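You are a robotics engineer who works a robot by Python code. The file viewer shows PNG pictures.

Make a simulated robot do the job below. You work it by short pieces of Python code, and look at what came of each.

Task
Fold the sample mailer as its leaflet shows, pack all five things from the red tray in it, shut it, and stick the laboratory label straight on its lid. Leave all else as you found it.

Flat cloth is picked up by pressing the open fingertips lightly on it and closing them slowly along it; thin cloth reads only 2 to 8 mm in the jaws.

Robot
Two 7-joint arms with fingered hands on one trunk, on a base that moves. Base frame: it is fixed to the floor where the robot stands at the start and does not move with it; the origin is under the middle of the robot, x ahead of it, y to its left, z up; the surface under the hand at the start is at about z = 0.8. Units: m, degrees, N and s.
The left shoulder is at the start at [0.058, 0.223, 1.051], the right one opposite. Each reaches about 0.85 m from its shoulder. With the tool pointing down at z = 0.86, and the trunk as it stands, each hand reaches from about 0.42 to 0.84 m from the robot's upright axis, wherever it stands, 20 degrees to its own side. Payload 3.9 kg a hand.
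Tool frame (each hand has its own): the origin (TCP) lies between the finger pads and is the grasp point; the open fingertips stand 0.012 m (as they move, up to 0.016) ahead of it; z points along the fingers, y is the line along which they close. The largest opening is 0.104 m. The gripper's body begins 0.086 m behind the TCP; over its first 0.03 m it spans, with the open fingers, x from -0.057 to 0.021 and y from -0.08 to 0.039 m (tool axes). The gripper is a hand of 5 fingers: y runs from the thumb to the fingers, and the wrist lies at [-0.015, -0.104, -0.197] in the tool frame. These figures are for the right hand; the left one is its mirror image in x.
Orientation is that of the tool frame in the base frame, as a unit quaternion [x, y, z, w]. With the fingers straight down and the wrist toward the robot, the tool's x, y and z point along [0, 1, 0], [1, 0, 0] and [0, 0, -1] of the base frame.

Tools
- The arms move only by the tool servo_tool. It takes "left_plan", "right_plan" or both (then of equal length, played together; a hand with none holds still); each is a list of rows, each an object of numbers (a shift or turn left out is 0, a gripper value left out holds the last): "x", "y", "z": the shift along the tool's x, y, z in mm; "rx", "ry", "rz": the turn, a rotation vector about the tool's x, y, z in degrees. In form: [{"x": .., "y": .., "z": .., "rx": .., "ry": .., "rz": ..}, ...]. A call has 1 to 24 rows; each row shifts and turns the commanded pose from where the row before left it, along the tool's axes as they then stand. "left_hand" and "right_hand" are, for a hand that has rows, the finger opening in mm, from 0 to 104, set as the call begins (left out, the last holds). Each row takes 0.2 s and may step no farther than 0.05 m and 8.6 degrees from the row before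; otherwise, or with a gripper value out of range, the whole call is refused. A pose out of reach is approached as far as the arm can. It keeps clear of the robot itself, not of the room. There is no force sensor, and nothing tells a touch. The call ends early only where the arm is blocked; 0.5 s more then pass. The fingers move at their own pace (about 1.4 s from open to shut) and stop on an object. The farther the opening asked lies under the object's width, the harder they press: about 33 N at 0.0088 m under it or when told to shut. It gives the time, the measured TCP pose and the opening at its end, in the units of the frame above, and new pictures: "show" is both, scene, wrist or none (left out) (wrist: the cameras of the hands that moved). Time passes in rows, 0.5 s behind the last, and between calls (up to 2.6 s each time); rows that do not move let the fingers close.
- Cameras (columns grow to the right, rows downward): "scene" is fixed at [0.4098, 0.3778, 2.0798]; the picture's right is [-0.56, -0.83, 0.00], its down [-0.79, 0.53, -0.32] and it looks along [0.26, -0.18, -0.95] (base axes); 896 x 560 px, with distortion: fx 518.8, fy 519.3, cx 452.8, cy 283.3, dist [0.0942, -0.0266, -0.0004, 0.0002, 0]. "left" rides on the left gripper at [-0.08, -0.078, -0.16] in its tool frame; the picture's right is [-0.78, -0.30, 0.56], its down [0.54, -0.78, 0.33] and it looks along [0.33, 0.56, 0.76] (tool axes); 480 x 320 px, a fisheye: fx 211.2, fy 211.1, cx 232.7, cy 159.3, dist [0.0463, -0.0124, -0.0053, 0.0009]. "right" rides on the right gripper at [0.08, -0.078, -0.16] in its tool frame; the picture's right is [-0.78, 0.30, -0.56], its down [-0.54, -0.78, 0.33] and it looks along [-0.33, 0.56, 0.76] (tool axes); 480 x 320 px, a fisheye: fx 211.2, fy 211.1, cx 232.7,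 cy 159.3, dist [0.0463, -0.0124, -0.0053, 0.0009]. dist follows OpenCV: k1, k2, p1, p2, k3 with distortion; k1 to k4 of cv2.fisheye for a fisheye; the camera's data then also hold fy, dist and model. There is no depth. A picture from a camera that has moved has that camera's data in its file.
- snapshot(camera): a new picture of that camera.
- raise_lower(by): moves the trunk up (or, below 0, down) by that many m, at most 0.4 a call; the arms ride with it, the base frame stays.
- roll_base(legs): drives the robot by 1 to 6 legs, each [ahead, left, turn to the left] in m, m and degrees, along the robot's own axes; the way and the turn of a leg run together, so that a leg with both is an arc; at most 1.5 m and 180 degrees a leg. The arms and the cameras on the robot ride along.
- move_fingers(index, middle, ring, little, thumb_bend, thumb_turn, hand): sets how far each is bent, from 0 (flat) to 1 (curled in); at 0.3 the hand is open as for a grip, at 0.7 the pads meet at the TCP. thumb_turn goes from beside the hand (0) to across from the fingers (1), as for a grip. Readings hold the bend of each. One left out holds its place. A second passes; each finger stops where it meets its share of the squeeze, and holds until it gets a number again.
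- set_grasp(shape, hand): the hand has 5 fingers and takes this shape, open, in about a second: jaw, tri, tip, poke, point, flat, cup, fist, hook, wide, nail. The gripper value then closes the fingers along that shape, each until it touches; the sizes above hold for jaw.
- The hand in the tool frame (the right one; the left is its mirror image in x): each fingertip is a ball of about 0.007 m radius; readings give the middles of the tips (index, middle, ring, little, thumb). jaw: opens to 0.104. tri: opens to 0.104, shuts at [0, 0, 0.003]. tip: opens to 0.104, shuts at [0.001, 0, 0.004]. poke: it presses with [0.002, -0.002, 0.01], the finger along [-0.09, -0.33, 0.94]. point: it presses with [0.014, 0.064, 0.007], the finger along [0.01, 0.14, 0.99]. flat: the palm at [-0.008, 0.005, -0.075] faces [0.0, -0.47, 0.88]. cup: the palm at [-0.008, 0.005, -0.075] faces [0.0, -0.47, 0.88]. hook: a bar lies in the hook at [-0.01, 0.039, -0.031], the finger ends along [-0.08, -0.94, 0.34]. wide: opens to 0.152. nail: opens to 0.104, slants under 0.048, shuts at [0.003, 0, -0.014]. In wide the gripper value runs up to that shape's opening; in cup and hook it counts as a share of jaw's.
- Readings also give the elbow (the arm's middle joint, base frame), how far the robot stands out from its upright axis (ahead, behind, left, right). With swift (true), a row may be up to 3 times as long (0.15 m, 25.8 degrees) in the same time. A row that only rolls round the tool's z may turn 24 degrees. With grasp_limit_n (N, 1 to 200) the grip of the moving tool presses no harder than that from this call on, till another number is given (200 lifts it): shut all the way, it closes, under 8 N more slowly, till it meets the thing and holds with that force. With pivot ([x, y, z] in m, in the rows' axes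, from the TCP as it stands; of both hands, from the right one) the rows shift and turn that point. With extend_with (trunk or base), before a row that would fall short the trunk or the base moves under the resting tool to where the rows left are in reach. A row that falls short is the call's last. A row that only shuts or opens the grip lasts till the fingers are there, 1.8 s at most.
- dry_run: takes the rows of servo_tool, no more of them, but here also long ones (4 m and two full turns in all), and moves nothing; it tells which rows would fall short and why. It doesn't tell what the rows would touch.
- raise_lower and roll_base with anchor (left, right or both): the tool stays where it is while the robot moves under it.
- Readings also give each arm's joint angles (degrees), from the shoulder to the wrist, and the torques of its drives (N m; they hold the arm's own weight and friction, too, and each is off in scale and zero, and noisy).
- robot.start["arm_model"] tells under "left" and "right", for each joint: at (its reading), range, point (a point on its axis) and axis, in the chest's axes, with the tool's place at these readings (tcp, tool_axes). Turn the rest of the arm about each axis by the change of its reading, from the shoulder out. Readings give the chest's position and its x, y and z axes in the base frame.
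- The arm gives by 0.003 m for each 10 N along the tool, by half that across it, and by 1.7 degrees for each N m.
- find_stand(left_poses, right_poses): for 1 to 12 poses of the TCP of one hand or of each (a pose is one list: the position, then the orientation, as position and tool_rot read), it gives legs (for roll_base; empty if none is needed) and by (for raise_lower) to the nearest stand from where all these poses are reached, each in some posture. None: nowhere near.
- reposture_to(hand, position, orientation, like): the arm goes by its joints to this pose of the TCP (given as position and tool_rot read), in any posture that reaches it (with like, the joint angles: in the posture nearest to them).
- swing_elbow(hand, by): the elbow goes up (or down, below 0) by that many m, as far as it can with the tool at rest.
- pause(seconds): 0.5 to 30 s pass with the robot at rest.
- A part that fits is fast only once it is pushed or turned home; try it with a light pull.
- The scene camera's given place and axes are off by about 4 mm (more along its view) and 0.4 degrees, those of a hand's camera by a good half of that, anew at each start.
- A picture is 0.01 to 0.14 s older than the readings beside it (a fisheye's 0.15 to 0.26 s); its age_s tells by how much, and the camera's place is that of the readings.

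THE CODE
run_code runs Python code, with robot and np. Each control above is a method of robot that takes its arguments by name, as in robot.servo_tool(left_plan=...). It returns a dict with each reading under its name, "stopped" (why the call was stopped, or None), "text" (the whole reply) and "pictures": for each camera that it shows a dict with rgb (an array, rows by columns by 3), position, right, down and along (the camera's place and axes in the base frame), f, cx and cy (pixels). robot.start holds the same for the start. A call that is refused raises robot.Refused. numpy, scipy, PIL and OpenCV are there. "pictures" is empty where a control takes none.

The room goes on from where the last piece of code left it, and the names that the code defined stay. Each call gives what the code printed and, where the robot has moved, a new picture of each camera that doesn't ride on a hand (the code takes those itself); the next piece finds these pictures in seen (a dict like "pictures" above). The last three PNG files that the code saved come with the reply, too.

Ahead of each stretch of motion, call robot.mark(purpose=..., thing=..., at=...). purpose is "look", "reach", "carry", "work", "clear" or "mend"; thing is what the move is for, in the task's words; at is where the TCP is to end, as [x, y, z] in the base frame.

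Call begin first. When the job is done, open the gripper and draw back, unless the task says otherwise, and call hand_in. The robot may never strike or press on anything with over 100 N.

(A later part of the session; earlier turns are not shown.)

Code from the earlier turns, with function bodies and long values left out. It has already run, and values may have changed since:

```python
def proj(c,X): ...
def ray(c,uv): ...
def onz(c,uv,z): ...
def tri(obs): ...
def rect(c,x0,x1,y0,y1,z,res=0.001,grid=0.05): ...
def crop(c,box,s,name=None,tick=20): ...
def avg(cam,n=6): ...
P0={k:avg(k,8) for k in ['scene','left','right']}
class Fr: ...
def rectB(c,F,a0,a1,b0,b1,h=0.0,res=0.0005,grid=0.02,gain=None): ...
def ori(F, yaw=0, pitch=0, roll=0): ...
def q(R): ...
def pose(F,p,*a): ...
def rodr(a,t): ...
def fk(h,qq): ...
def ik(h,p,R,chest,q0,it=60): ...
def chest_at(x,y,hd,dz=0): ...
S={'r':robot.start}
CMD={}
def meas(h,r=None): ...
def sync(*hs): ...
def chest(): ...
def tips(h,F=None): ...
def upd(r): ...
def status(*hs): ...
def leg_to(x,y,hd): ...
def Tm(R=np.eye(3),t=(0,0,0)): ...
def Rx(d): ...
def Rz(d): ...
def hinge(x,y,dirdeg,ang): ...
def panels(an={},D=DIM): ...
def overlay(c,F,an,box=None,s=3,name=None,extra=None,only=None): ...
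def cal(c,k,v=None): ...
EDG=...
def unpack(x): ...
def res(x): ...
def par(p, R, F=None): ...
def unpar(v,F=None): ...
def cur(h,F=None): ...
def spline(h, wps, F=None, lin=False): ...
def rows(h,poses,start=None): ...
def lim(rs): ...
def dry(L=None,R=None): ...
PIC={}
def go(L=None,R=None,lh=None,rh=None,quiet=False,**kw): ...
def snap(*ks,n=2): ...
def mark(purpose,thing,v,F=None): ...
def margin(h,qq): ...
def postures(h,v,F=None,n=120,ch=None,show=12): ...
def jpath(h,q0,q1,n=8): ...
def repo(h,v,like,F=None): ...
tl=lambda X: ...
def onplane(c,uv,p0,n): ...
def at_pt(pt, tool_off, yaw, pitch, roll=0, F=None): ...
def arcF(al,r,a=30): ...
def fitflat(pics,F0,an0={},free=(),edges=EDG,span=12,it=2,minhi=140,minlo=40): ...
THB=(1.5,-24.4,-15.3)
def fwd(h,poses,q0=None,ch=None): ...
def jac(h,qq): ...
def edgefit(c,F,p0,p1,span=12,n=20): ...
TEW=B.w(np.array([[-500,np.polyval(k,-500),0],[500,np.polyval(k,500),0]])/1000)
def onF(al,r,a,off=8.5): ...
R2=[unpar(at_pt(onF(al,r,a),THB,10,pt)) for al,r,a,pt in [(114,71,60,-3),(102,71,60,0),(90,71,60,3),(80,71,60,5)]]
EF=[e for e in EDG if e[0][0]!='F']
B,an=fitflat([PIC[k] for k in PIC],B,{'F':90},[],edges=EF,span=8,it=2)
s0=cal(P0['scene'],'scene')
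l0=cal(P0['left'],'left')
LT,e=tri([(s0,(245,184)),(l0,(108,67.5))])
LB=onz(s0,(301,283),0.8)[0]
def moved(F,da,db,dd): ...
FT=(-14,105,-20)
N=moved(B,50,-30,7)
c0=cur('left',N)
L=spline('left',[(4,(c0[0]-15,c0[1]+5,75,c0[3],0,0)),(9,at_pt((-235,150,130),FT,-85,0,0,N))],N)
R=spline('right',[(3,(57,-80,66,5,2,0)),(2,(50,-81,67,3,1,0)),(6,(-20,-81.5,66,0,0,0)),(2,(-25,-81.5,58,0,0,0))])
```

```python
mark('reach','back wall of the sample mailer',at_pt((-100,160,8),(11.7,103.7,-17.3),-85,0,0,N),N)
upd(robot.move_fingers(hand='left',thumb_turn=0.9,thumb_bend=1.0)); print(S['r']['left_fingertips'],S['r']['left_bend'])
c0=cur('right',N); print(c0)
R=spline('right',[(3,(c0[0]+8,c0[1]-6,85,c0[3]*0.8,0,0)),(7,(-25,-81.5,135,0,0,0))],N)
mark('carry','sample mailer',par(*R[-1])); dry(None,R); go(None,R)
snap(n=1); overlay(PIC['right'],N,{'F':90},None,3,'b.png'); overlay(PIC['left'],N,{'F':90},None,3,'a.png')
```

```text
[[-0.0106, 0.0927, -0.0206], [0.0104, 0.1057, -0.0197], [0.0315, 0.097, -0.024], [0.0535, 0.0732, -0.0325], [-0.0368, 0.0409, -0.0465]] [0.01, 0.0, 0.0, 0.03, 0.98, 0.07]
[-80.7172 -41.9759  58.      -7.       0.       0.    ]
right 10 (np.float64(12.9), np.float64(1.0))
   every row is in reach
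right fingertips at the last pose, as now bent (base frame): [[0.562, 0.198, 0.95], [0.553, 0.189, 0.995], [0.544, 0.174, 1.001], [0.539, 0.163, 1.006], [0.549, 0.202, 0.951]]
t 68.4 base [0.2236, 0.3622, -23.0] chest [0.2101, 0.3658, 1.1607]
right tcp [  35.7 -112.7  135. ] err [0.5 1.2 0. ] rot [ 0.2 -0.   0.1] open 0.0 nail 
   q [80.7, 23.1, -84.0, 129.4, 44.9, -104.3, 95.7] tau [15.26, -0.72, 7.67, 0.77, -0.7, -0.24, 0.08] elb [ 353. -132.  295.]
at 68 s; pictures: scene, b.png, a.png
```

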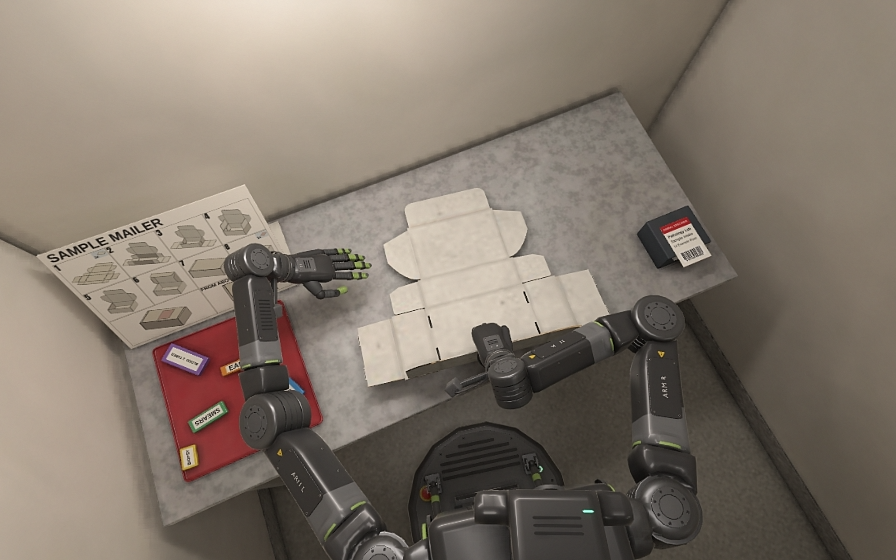

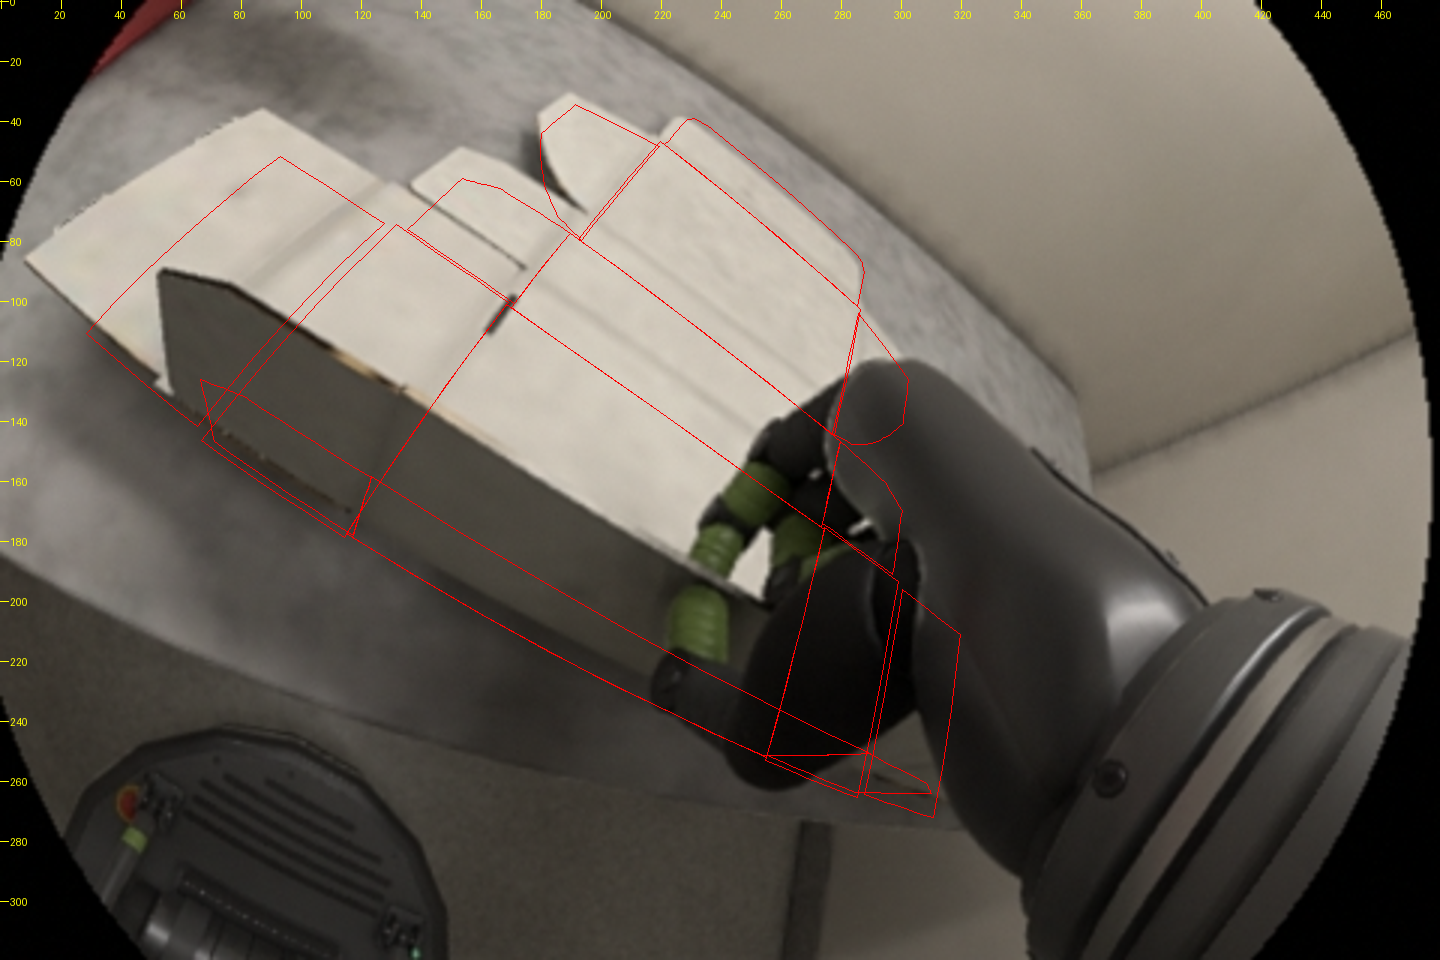

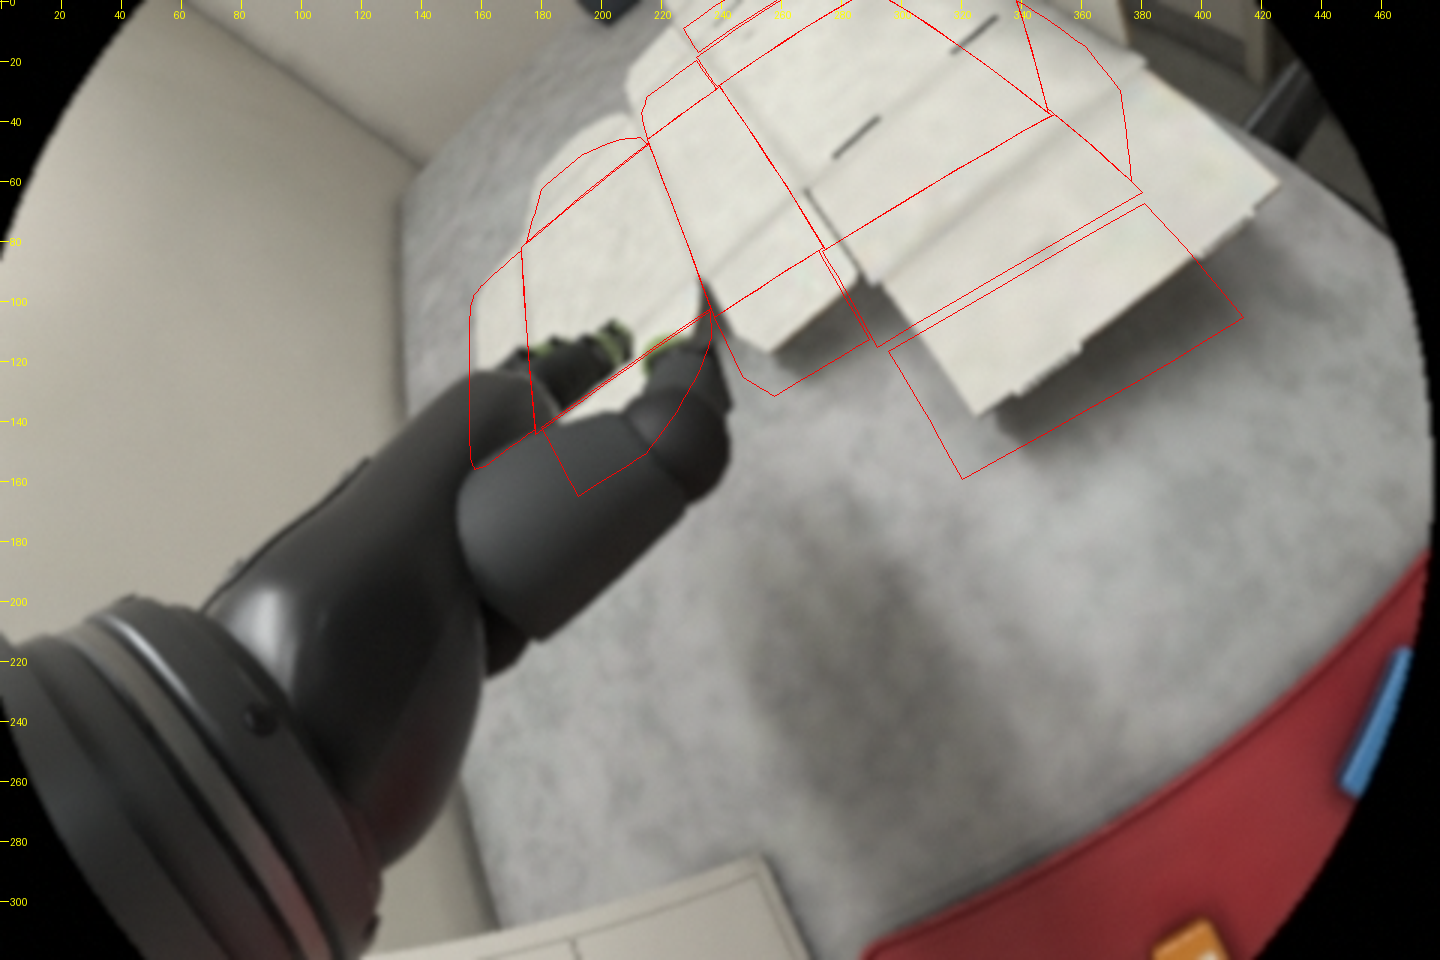

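```python
print(S['r']['left_fingertips'],S['r']['left_bend']); B=N
for n,a,b in [('side back',(324.5,138),(87,36)),('side front',(426,61),(8,86)),('ear out front',(286,92),(136.5,61)),('ear out top',(256,117),(153,48.5)),('notch',(233.5,92),(194.5,70)),('slit',(268,62.5),(174.5,89))]:
    X,e=tri([(PIC['left'],a),(PIC['right'],b)]); print(n,(B.l(X)*1000).round(1),e)
crop(PIC['scene'],(345,175,625,400),5,'a.png')
for n,a,b in [('wing1',(385.5,242),(189,30.5)),('wing2',(386,259),(179,38))]:
    X,e=tri([(PIC['scene'],a),(PIC['right'],b)]); print(n,(B.l(X)*1000).round(1),e)
```

```text
[[-0.0111, 0.094, -0.0213], [0.0104, 0.1057, -0.0197], [0.0315, 0.097, -0.024], [0.0544, 0.0741, -0.034], [-0.0384, 0.0413, -0.0475]] [0.01, 0.0, 0.0, 0.02, 0.99, 0.06]
side back [-297.9   58.6   49.4] [array([1.1, 0.2]), array([ 0.8, -0.3])]
side front [-294.6  -90.4   77.5] [array([ 1.7, -0.2]), array([ 1.6, -0.2])]
ear out front [-204.7   72.    48.1] [array([-0.2, -0. ]), array([-0.2,  0.1])]
ear out top [-206.8  128.4   38.3] [array([0.1, 0. ]), array([ 0., -0.])]
notch [-124.4  149.6   34.3] [array([-0.2, -0.1]), array([-0.2,  0.1])]
slit [-128.4   70.3   48.1] [array([0.4, 0.1]), array([ 0.4, -0.2])]
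wing1 [-193.9  276.7   16. ] [array([-1.1,  0.6]), array([1.3, 0.6])]
wing2 [-198.6  231.    14.1] [array([ 0.1, -0.1]), array([-0.1, -0.1])]
at 68 s; pictures: a.png
```

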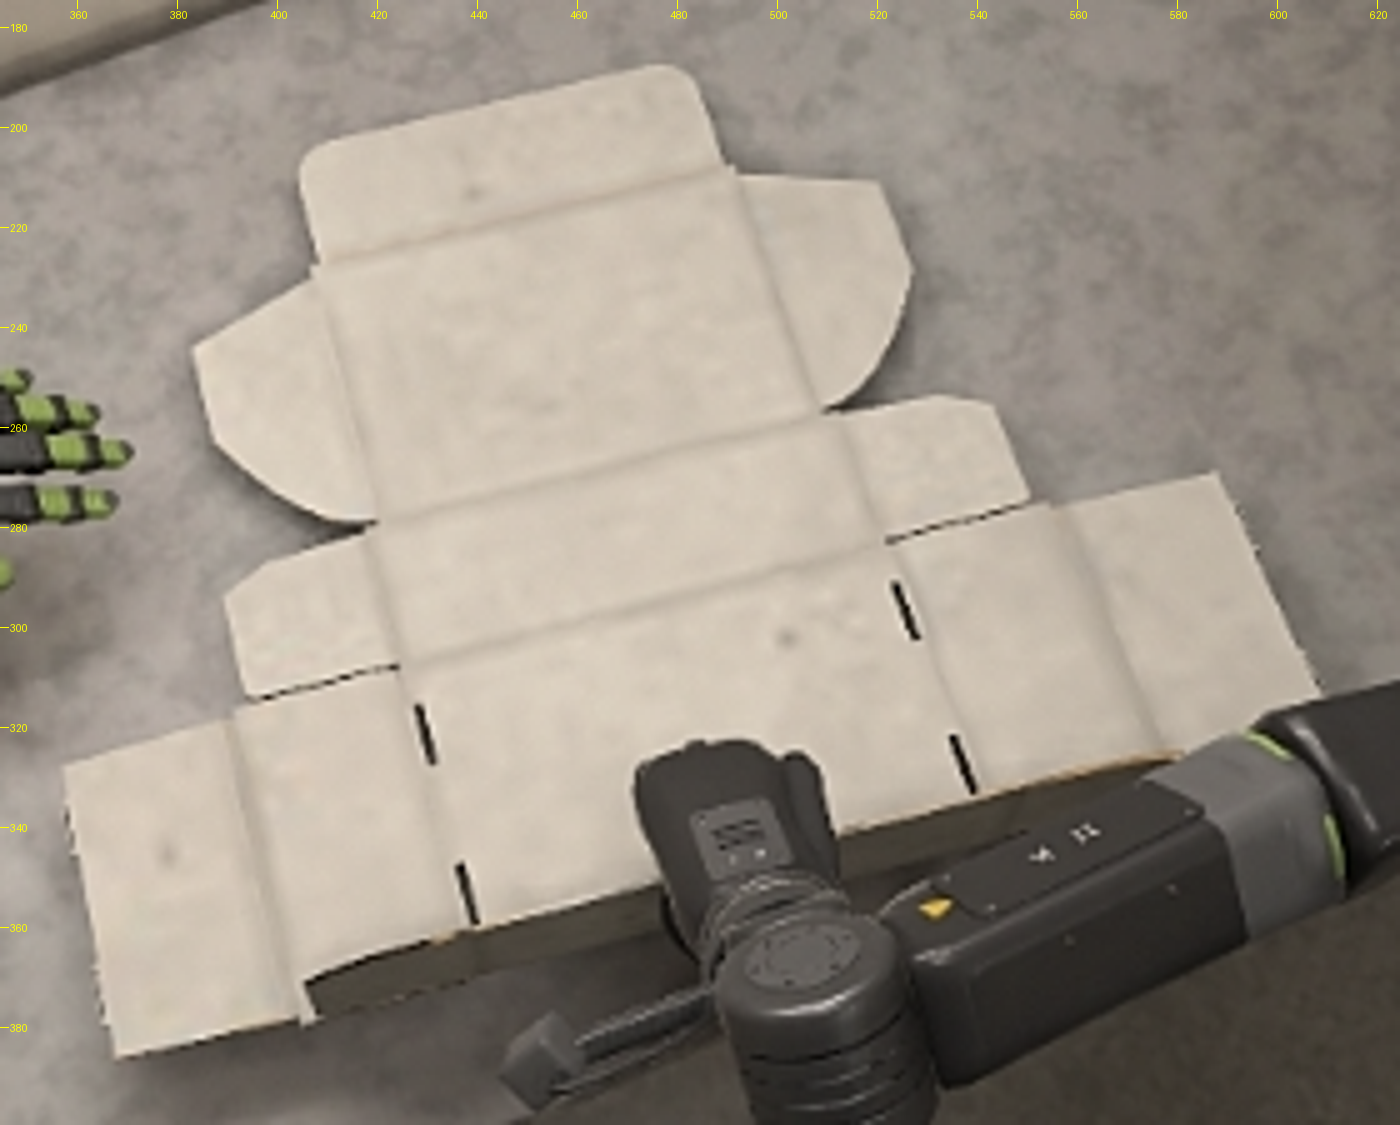

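```python
MF=(10.4,105.7,-19.7); IF=(-11,93.5,-21)
R=spline('right',[(5,(-25,-81.5,170,0,0,0))])
L=spline('left',[(4,at_pt((-228,165,45),MF,-87,9)),(3,at_pt((-215,170,11),MF,-87,12)),(3,at_pt((-165,170,10),MF,-87,12)),(5,at_pt((-95,170,10),MF,-87,12))])
dry(L,R); fwd('left',L)
mark('reach','back wall of the sample mailer',par(*L[-1])); go(L,R); print(tips('left'))
snap(n=1); crop(PIC['right'],(0,0,480,320),3,'b.png'); crop(PIC['left'],(0,0,480,320),3,'a.png')
```

```text
left 15 (np.float64(30.9), np.float64(2.9))
   left hand would fall short: row 5, 6 (row 5: the arm is stretched; short by 0.007 m and 1.0 degrees; another posture of the arm reaches the last pose; with extend_with the robot looks for a place from which the rows are in reach)
left fingertips at the last pose, as now bent (base frame): [[0.801, 0.188, 0.812], [0.818, 0.17, 0.813], [0.841, 0.173, 0.815], [0.87, 0.19, 0.82], [0.793, 0.251, 0.826]]
right 5 (np.float64(7.0), np.float64(0.0))
   every row is in reach
right fingertips at the last pose, as now bent (base frame): [[0.562, 0.198, 0.985], [0.553, 0.189, 1.03], [0.544, 0.174, 1.036], [0.539, 0.163, 1.041], [0.549, 0.202, 0.986]]
[(0, 26), (0, 27), (0, 24), (0, 16), (4, 1), (16, 1), (19, 1), (15, 1), (7, 1), (2, 5), (0, 5), (2, 1), (3, 1), (5, 1), (6, 1)] [  71.    8.  -44.    3.   97.  -79. -106.] elb [-303. -110.  251.]
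t 70.1 base [0.2237, 0.3622, -23.0] chest [0.2103, 0.3657, 1.1608]
left tcp [-325.8  150.7    0.8] err [-132.2   -3.7   32. ] rot [1.9 0.1 0. ] open 0.0491 fingers 
   q [72.2, 22.2, -47.8, 9.4, 99.8, -87.9, -107.2] tau [17.17, 0.57, 1.48, 4.85, 0.9, -0.36, 0.2] elb [-381. -124.  260.]
right tcp [-24.  -80.3 169.5] err [ 1.   1.2 -0.5] rot [ 0.2 -0.1  0.1] open 0.0 nail 
   q [90.6, 23.4, -85.5, 129.6, 54.1, -101.8, 98.9] tau [14.72, -0.39, 7.4, -0.37, -0.82, -0.19, 0.11] elb [ 289. -133.  348.]
[[-236.5495  144.169    38.2233]
 [-225.8796  166.2506   38.7316]
 [-236.2786  186.8353   41.4736]
 [-261.7128  209.3387   47.558 ]
 [-291.5336  113.9547   54.7416]]
at 70 s; pictures: scene, b.png, a.png
```

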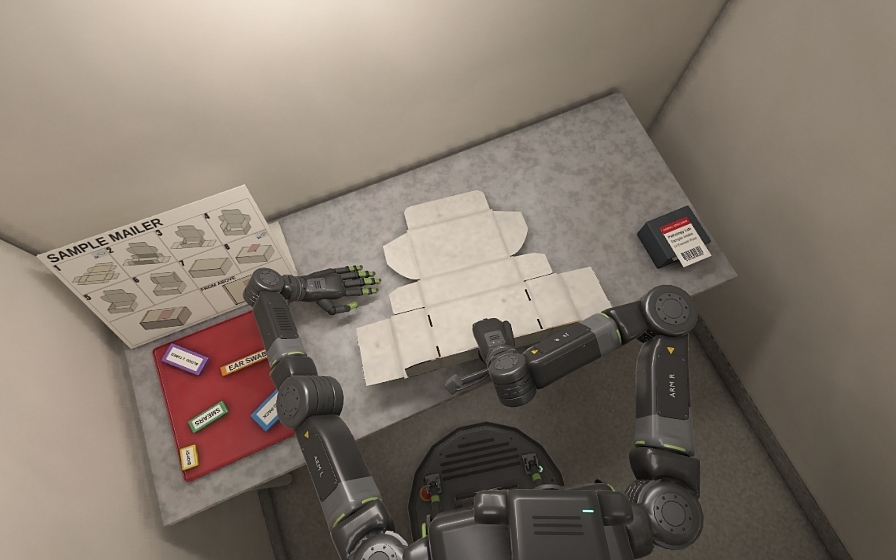

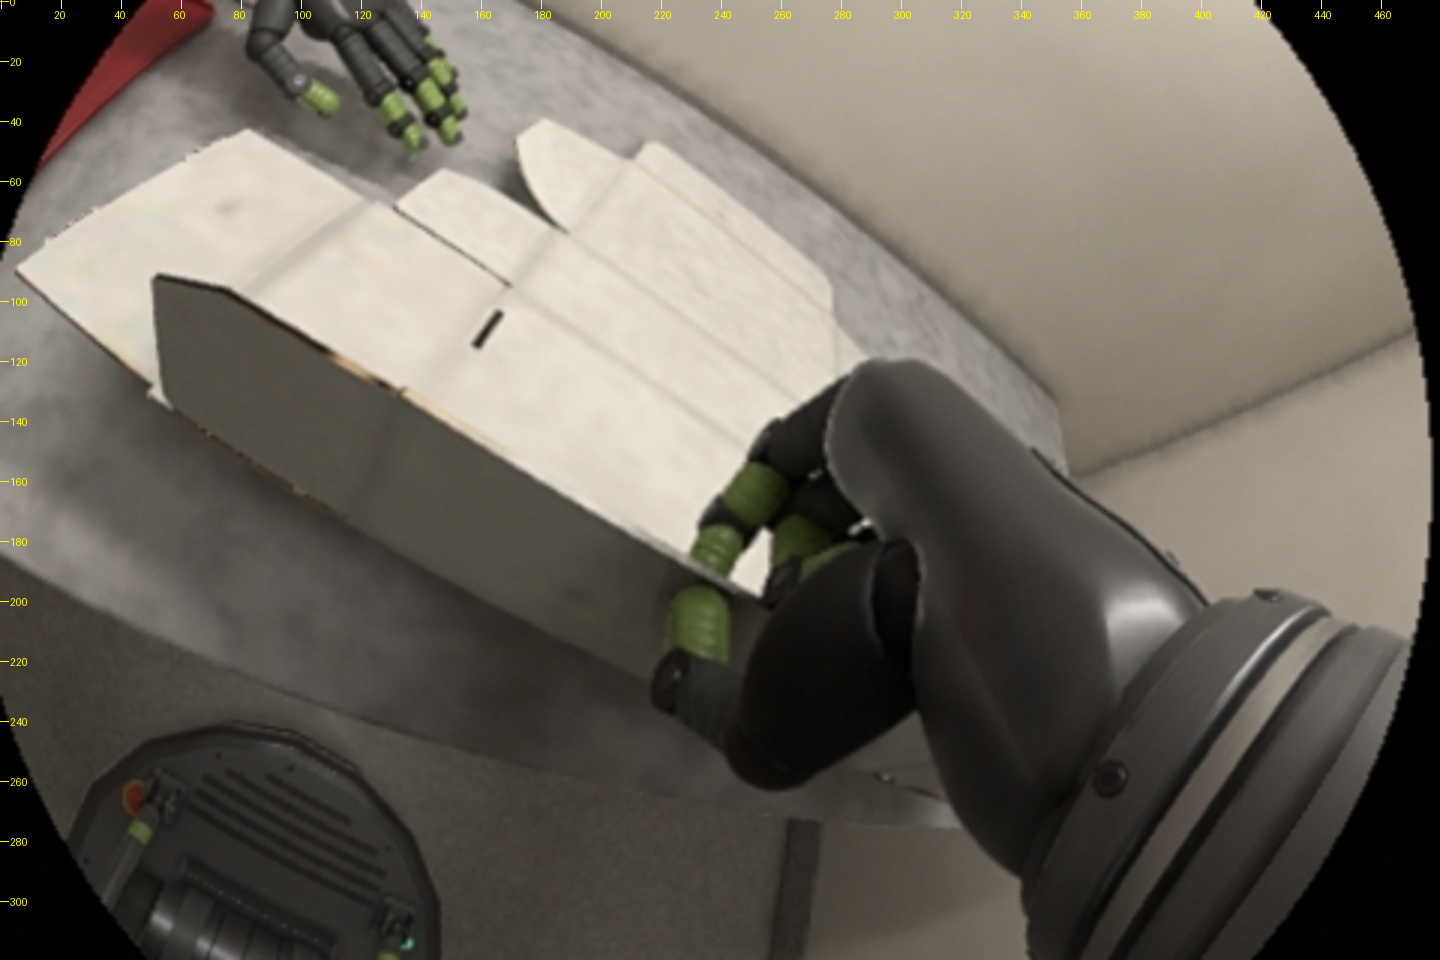

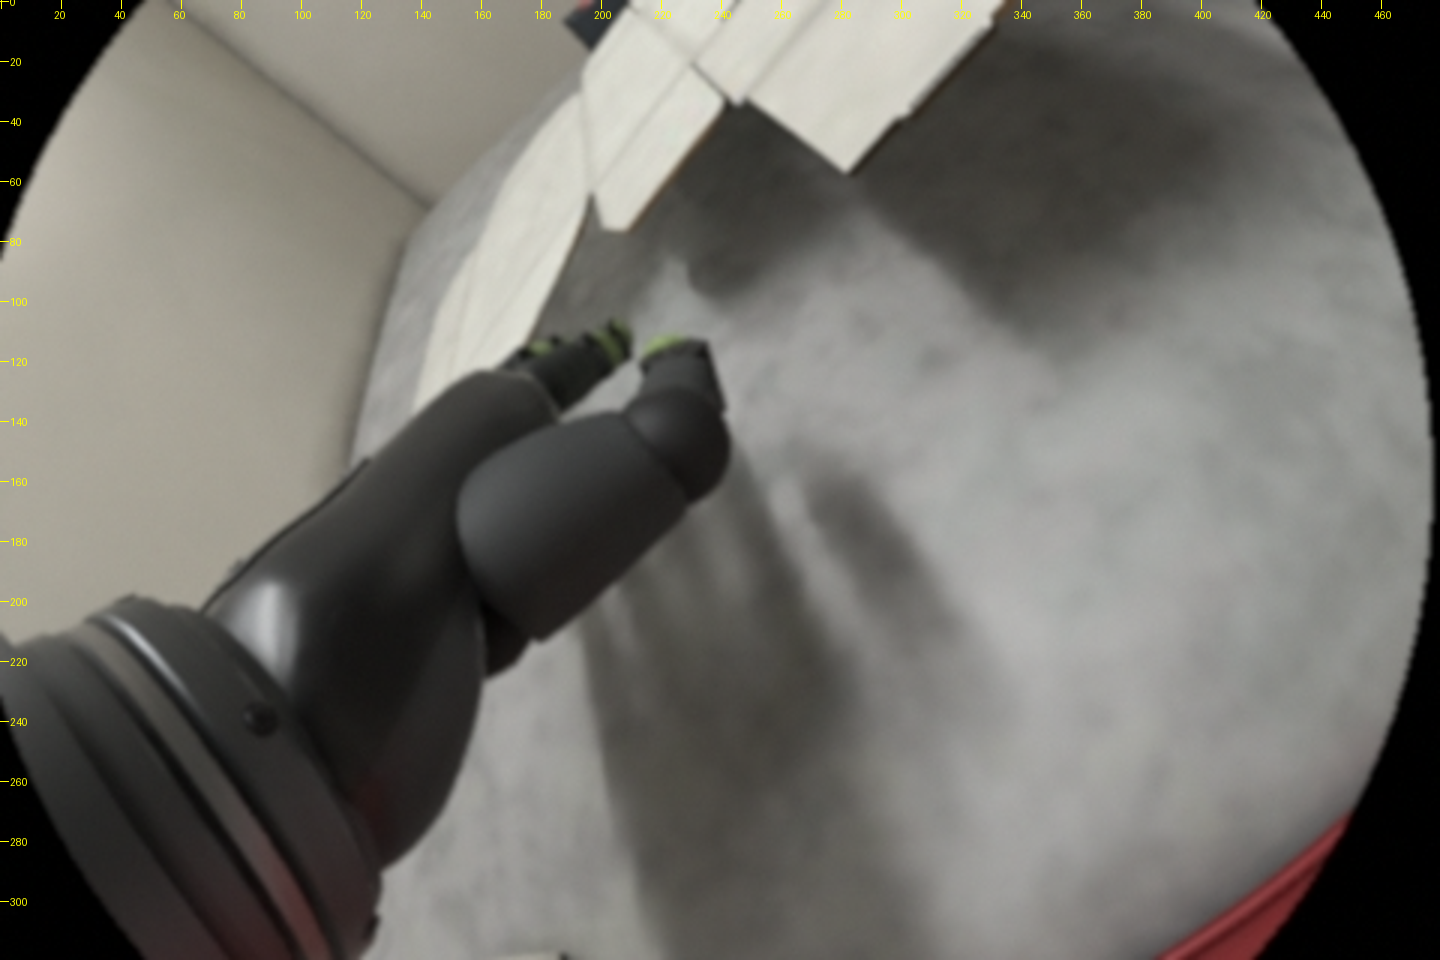

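```python
sync('left')
def go(L=None,R=None,lh=None,rh=None,quiet=False,check=True,**kw):
    n=max(len(L or []),len(R or [])); pl={}
    for h,ps in (('left',L),('right',R)):
        if ps:
            pl[h]=list(ps)+[ps[-1]]*(n-len(ps)); a,b=lim(rows(h,pl[h])); assert a<=50 and b<=8.6,(h,a,b)
    if check:
        idx=np.unique(np.linspace(0,n-1,min(n,24)).round().astype(int))
        t=robot.dry_run(**{h+'_plan':rows(h,[pl[h][i] for i in idx]) for h in pl})['text']
        if 'short' in t: raise RuntimeError(t)
    for i in range(0,n,24):
        a={h+'_plan':rows(h,pl[h][i:i+24]) for h in pl}
        if i==0:
            if lh is not None: a['left_hand']=lh
            if rh is not None: a['right_hand']=rh
        t0=S['r']['clock']; r=upd(robot.servo_tool(**a,**kw))
        for h in pl: CMD[h]=pl[h][i:i+24][-1]
        extra=[l for l in r['text'].split('\n') if not any(l.startswith(k) for k in ('clock','left_','right_','trunk','robot x','stands','chest'))]
        if extra: print('NOTE',extra)
        if r['stopped'] or any('short' in l for l in extra): status(*pl); raise RuntimeError('ended early')
    if not quiet: status(*pl)
    return r
print(S['r']['text'][:300])
L=spline('left',[(3,at_pt((-222,160,62),MF,-85,6))])
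mark('mend','back wall of the sample mailer',par(*L[-1])); go(L)
upd(robot.move_fingers(hand='left',thumb_turn=1.0,thumb_bend=0.85)); print(S['r']['left_fingertips'],S['r']['left_bend'],tips('left'))
snap(n=1); crop(PIC['right'],(40,0,240,130),6,'b.png'); crop(PIC['left'],(0,0,480,320),3,'a.png')
```

```text
clock: 70.1
left_position: [0.882, 0.3936, 0.8018]
left_tool_rot: [0.984, -0.156, -0.013, 0.087]
left_opening: 0.0491
left_shape: fingers
left_bend: [0.01, 0.0, 0.0, 0.01, 0.99, 0.06]
left_fingertips: [[-0.0111, 0.094, -0.0213], [0.0104, 0.1057, -0.0197], [0.0315, 0.097, -0.024], [0.0553, 0.0742, -0
NOTE ["left joints allow a turn about the tool's z of: [10.0, -220.0]"]
t 71.2 base [0.2237, 0.3622, -23.0] chest [0.2102, 0.3659, 1.1604]
left tcp [-323.4  140.7   29.5] err [ 0.4  0.1 -1.9] rot [ 0.2 -0.   0.1] open 0.0491 fingers 
   q [64.9, 33.7, -47.9, 41.5, 98.7, -84.2, -86.2] tau [16.76, 2.44, 4.35, 4.28, 0.91, -0.19, 0.13] elb [-440. -160.  236.]
[[-0.0108, 0.0945, -0.0223], [0.0104, 0.1057, -0.0197], [0.0315, 0.097, -0.024], [0.0549, 0.0748, -0.0344], [-0.0525, 0.0211, -0.0265]] [0.0, 0.0, 0.0, 0.01, 0.85, 0.34] [[-231.1213  138.005    61.3942]
 [-221.5962  160.1155   59.9665]
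 [-232.4889  180.3454   63.3563]
 [-257.5837  201.6453   71.4264]
 [-300.6683   90.0898   58.0115]]
at 73 s; pictures: scene, b.png, a.png
```

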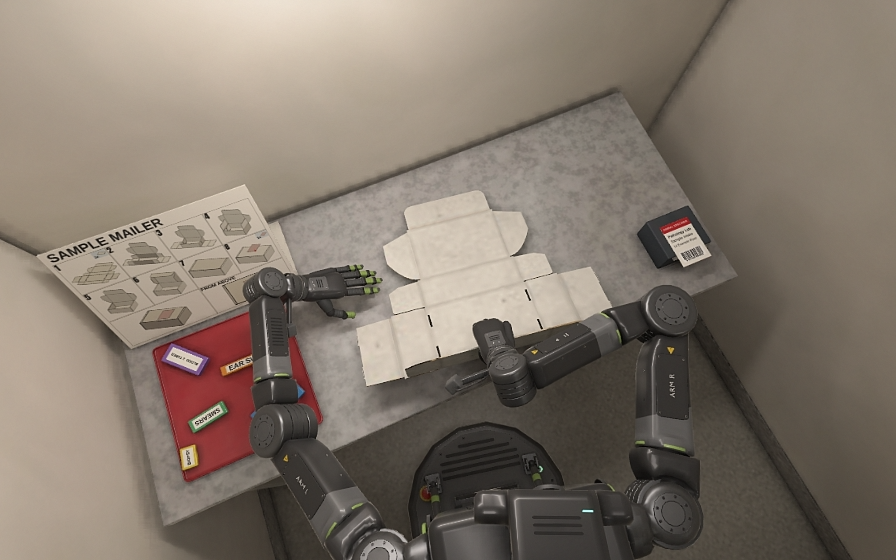

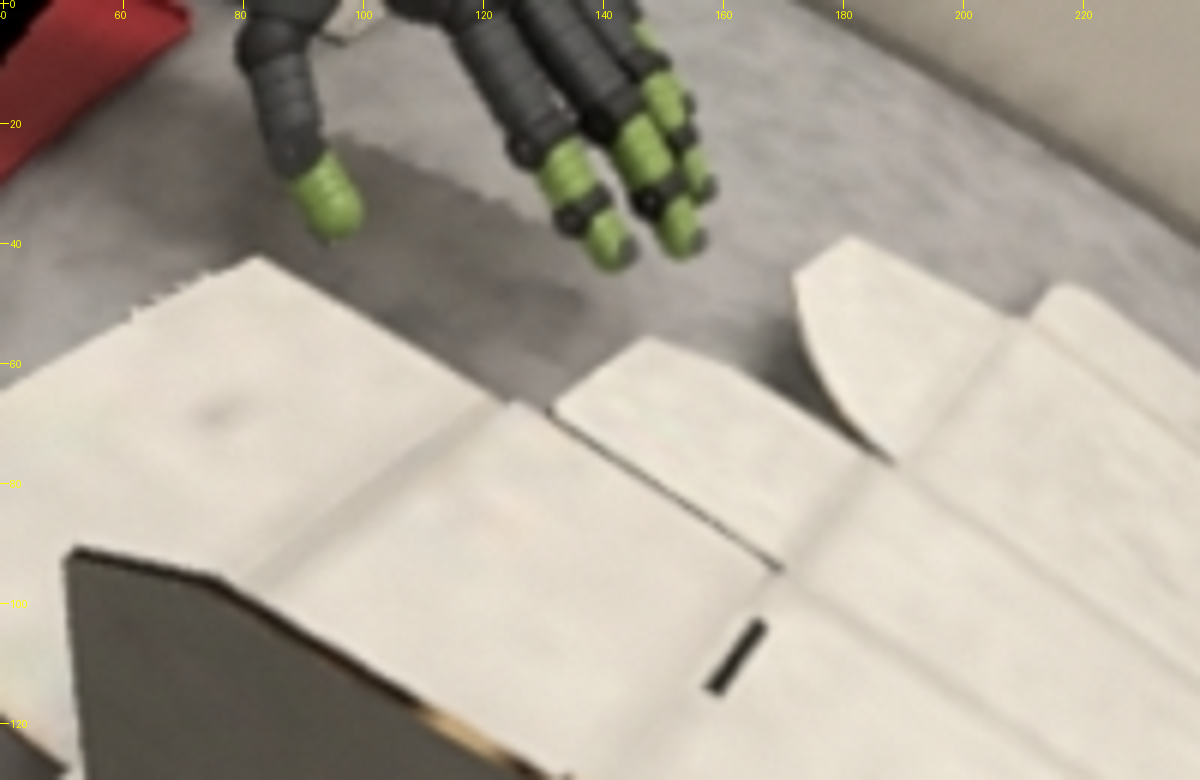

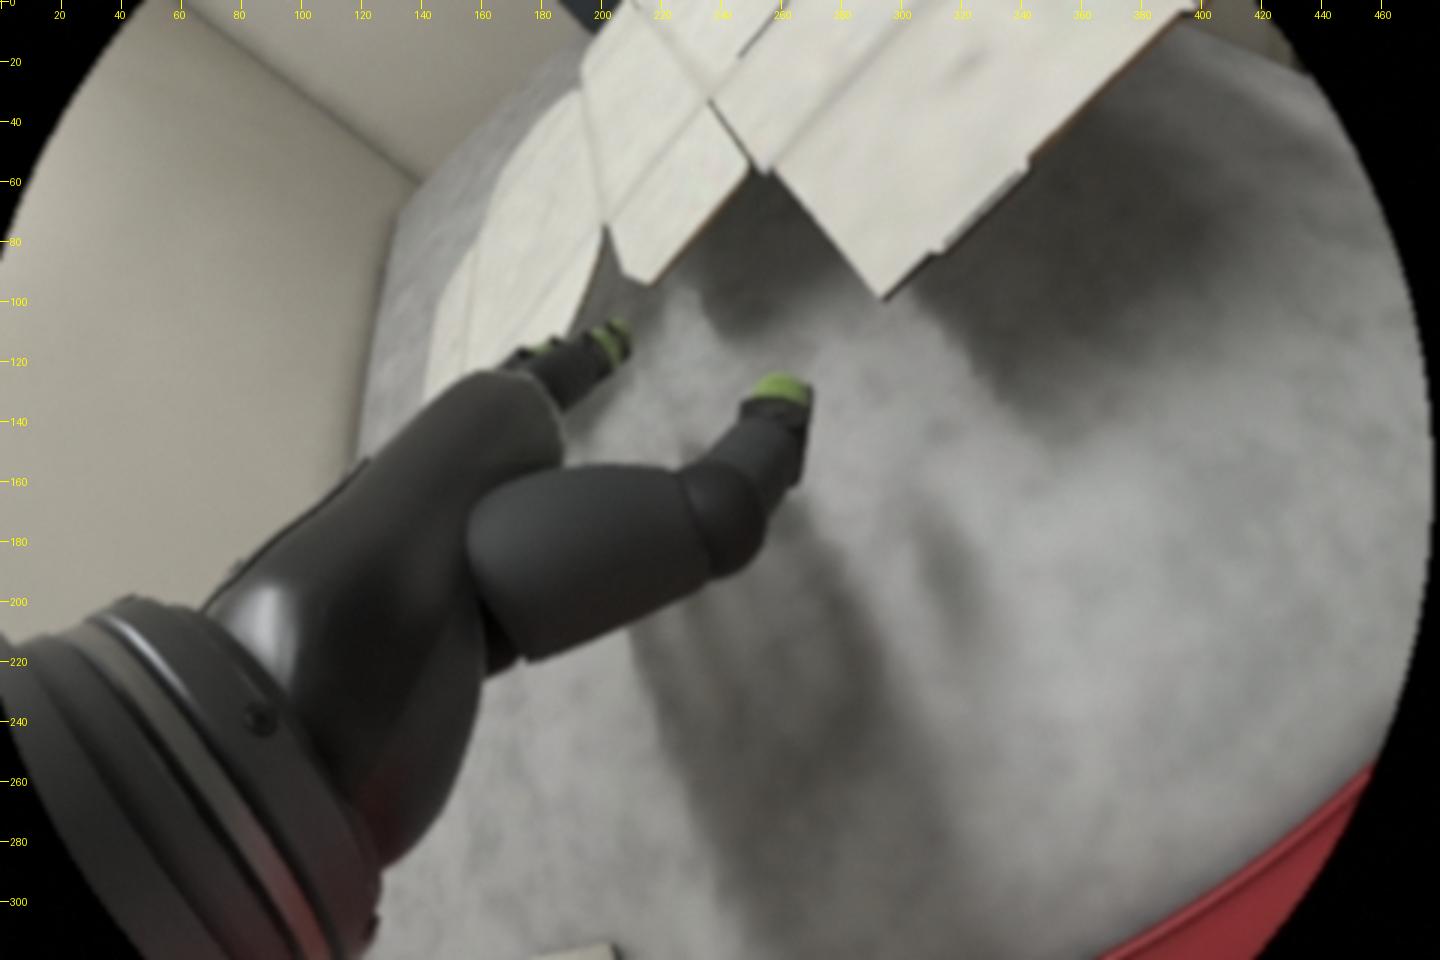

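```python
upd(robot.set_grasp(shape='fist',hand='left')); print(S['r']['left_fingertips'],S['r']['left_bend'])
upd(robot.move_fingers(hand='left',index=0,middle=0)); print(S['r']['left_fingertips'],S['r']['left_bend'],tips('left'))
snap(n=1); crop(PIC['right'],(40,0,240,130),6,'b.png'); crop(PIC['left'],(0,0,480,320),3,'a.png')
```

```text
[[-0.0061, -0.0067, -0.0561], [0.0099, -0.0082, -0.052], [0.0246, -0.0096, -0.0574], [0.0388, -0.0115, -0.0618], [-0.0201, 0.0179, -0.0184]] [0.99, 0.96, 0.96, 0.96, 0.88, 0.67]
[[-0.0069, 0.003, -0.0302], [0.01, 0.0163, -0.0141], [0.0251, -0.01, -0.063], [0.0371, -0.0101, -0.0661], [-0.0203, 0.0197, -0.0204]] [0.82, 0.72, 1.0, 0.99, 0.86, 0.84] [[-322.9407  133.9217   59.8461]
 [-309.5791  152.0545   45.2045]
 [-341.9588  164.3758   91.1463]
 [-343.4167  176.2932   94.2236]
 [-304.2254  122.104    51.8106]]
at 75 s; pictures: scene, b.png, a.png
```

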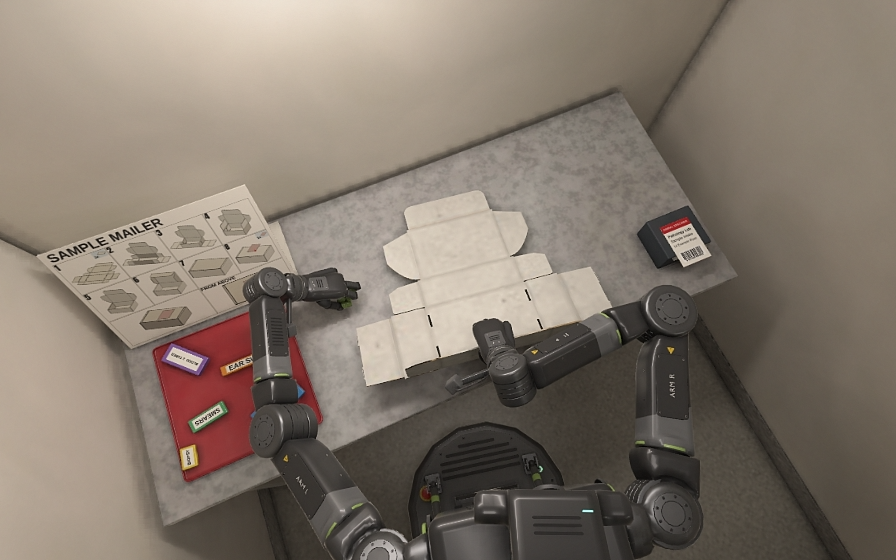

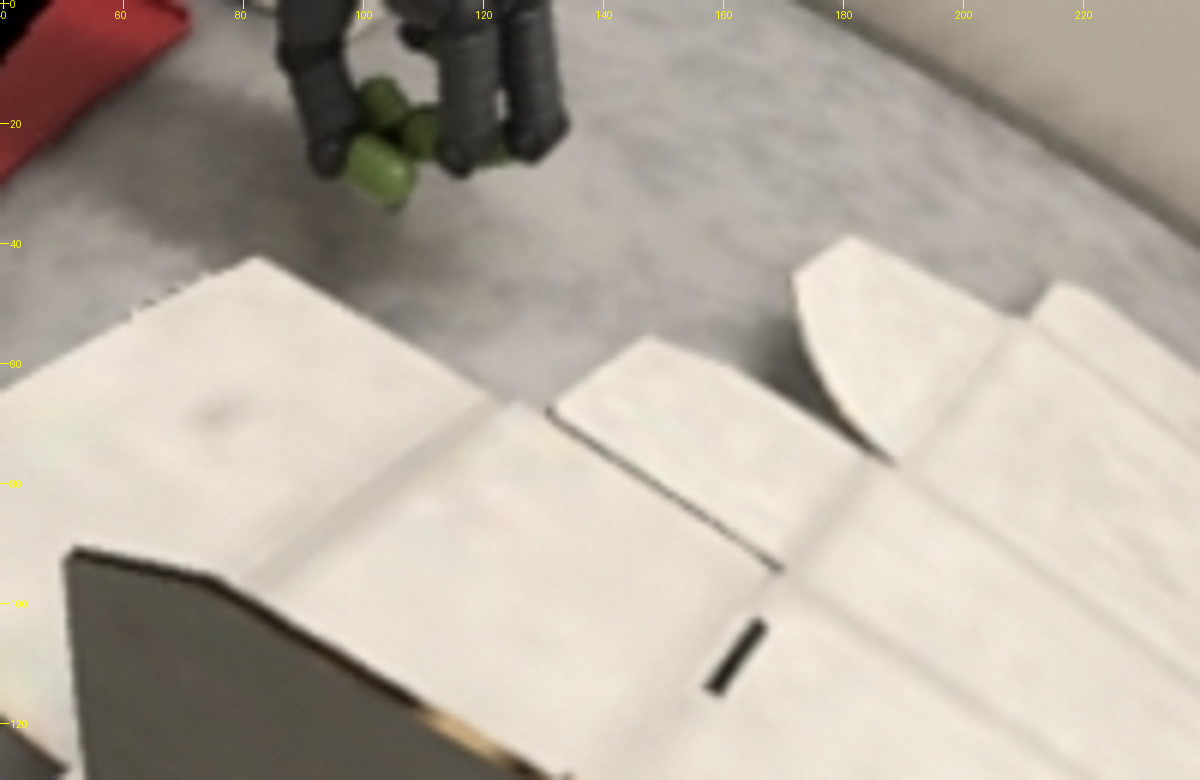

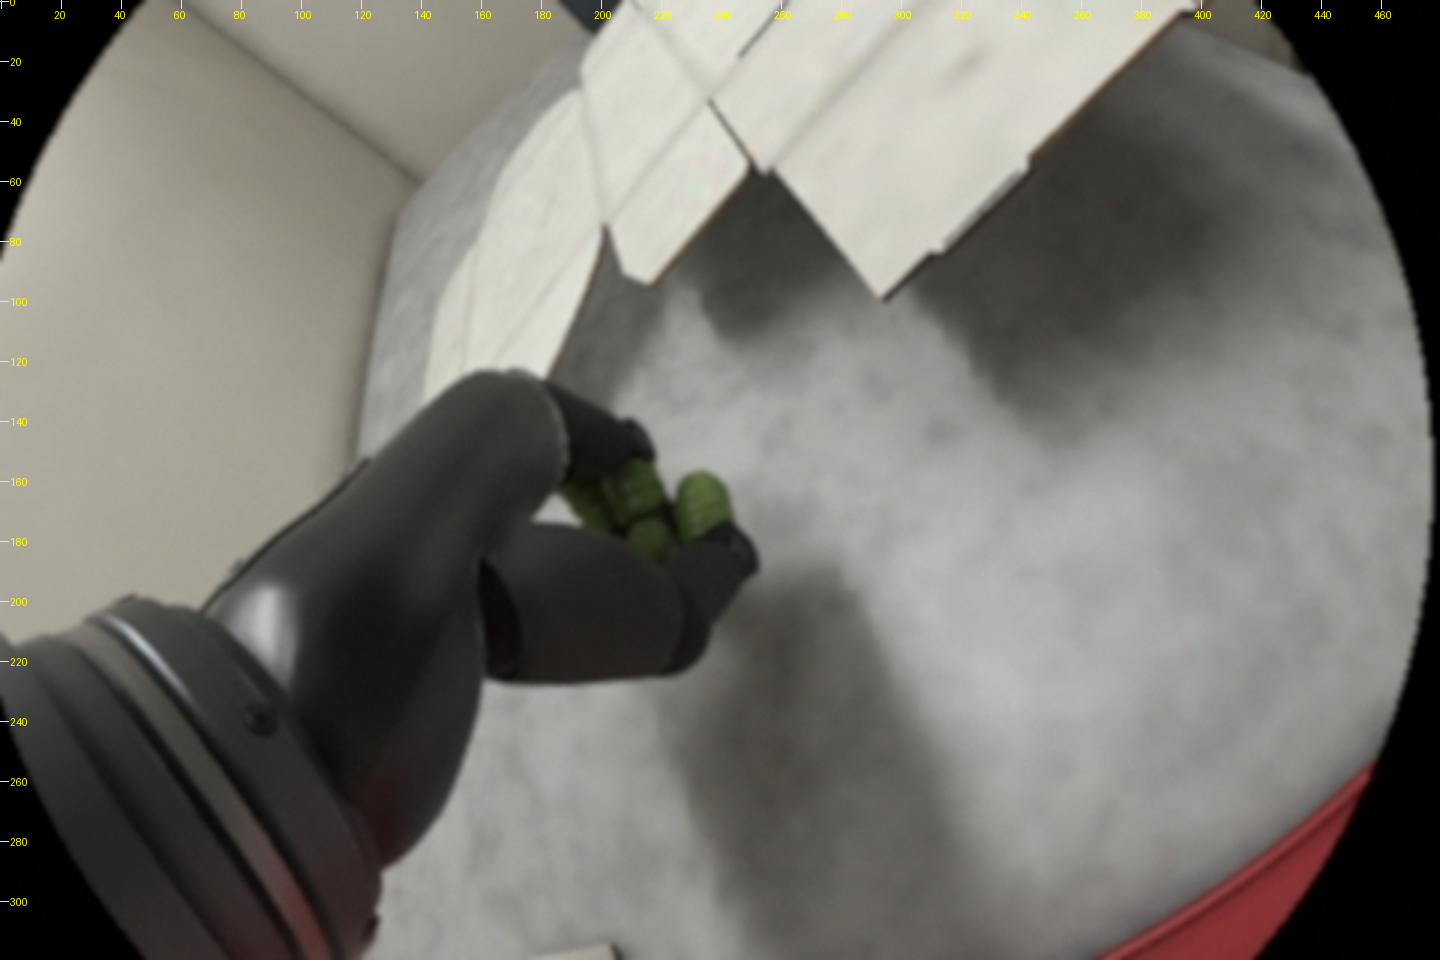

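```python
upd(robot.set_grasp(shape='jaw',hand='left')); print(S['r']['left_fingertips'],S['r']['left_bend'])
upd(robot.move_fingers(hand='left',index=0,middle=0,ring=0,little=0,thumb_bend=1.0)); print(S['r']['text'][:700]); print(tips('left'))
snap(n=1); crop(PIC['right'],(40,0,240,130),6,'b.png'); crop(PIC['left'],(0,0,480,320),3,'a.png')
```

```text
[[-0.0063, 0.0556, 0.0045], [0.0109, 0.0582, 0.0046], [0.028, 0.0537, 0.0021], [0.0447, 0.0466, -0.0138], [-0.0015, -0.0554, 0.0029]] [0.32, 0.3, 0.34, 0.42, 0.33, 0.97]
clock: 77.2
left_position: [0.8719, 0.395, 0.8305]
left_tool_rot: [0.989, -0.139, -0.007, 0.051]
left_opening: 0.0364
left_shape: fingers
left_bend: [0.13, 0.02, 0.0, 0.0, 1.0, 0.66]
left_fingertips: [[-0.0104, 0.0812, -0.0085], [0.0113, 0.1037, -0.018], [0.0329, 0.098, -0.0242], [0.0529, 0.0763, -0.0354], [-0.0133, 0.0358, -0.0341]]
left_joint angles: [64.9, 33.7, -47.9, 41.4, 98.8, -84.3, -86.3]
left_joint torques: [16.64, 2.15, 4.4, 4.48, 0.94, -0.12, 0.13]
left_elbow: [0.6337, 0.6117, 1.0398]
right_position: [0.5567, 0.1953, 0.9707]
right_tool_rot: [0.825, 0.566, -0.002, -0.001]
right_opening: 0.0
right_shape: nail
right_bend: [0.76, 1.0, 1.0, 1.0, 0.5, 1.0]
right_fingertips: [[0.0034, 0
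[[-243.0159  137.3477   46.3   ]
 [-223.5755  160.8195   58.0702]
 [-231.7333  181.7888   63.6585]
 [-256.1195  199.7372   72.5747]
 [-290.3748  130.3043   67.0956]]
at 77 s; pictures: scene, b.png, a.png
```

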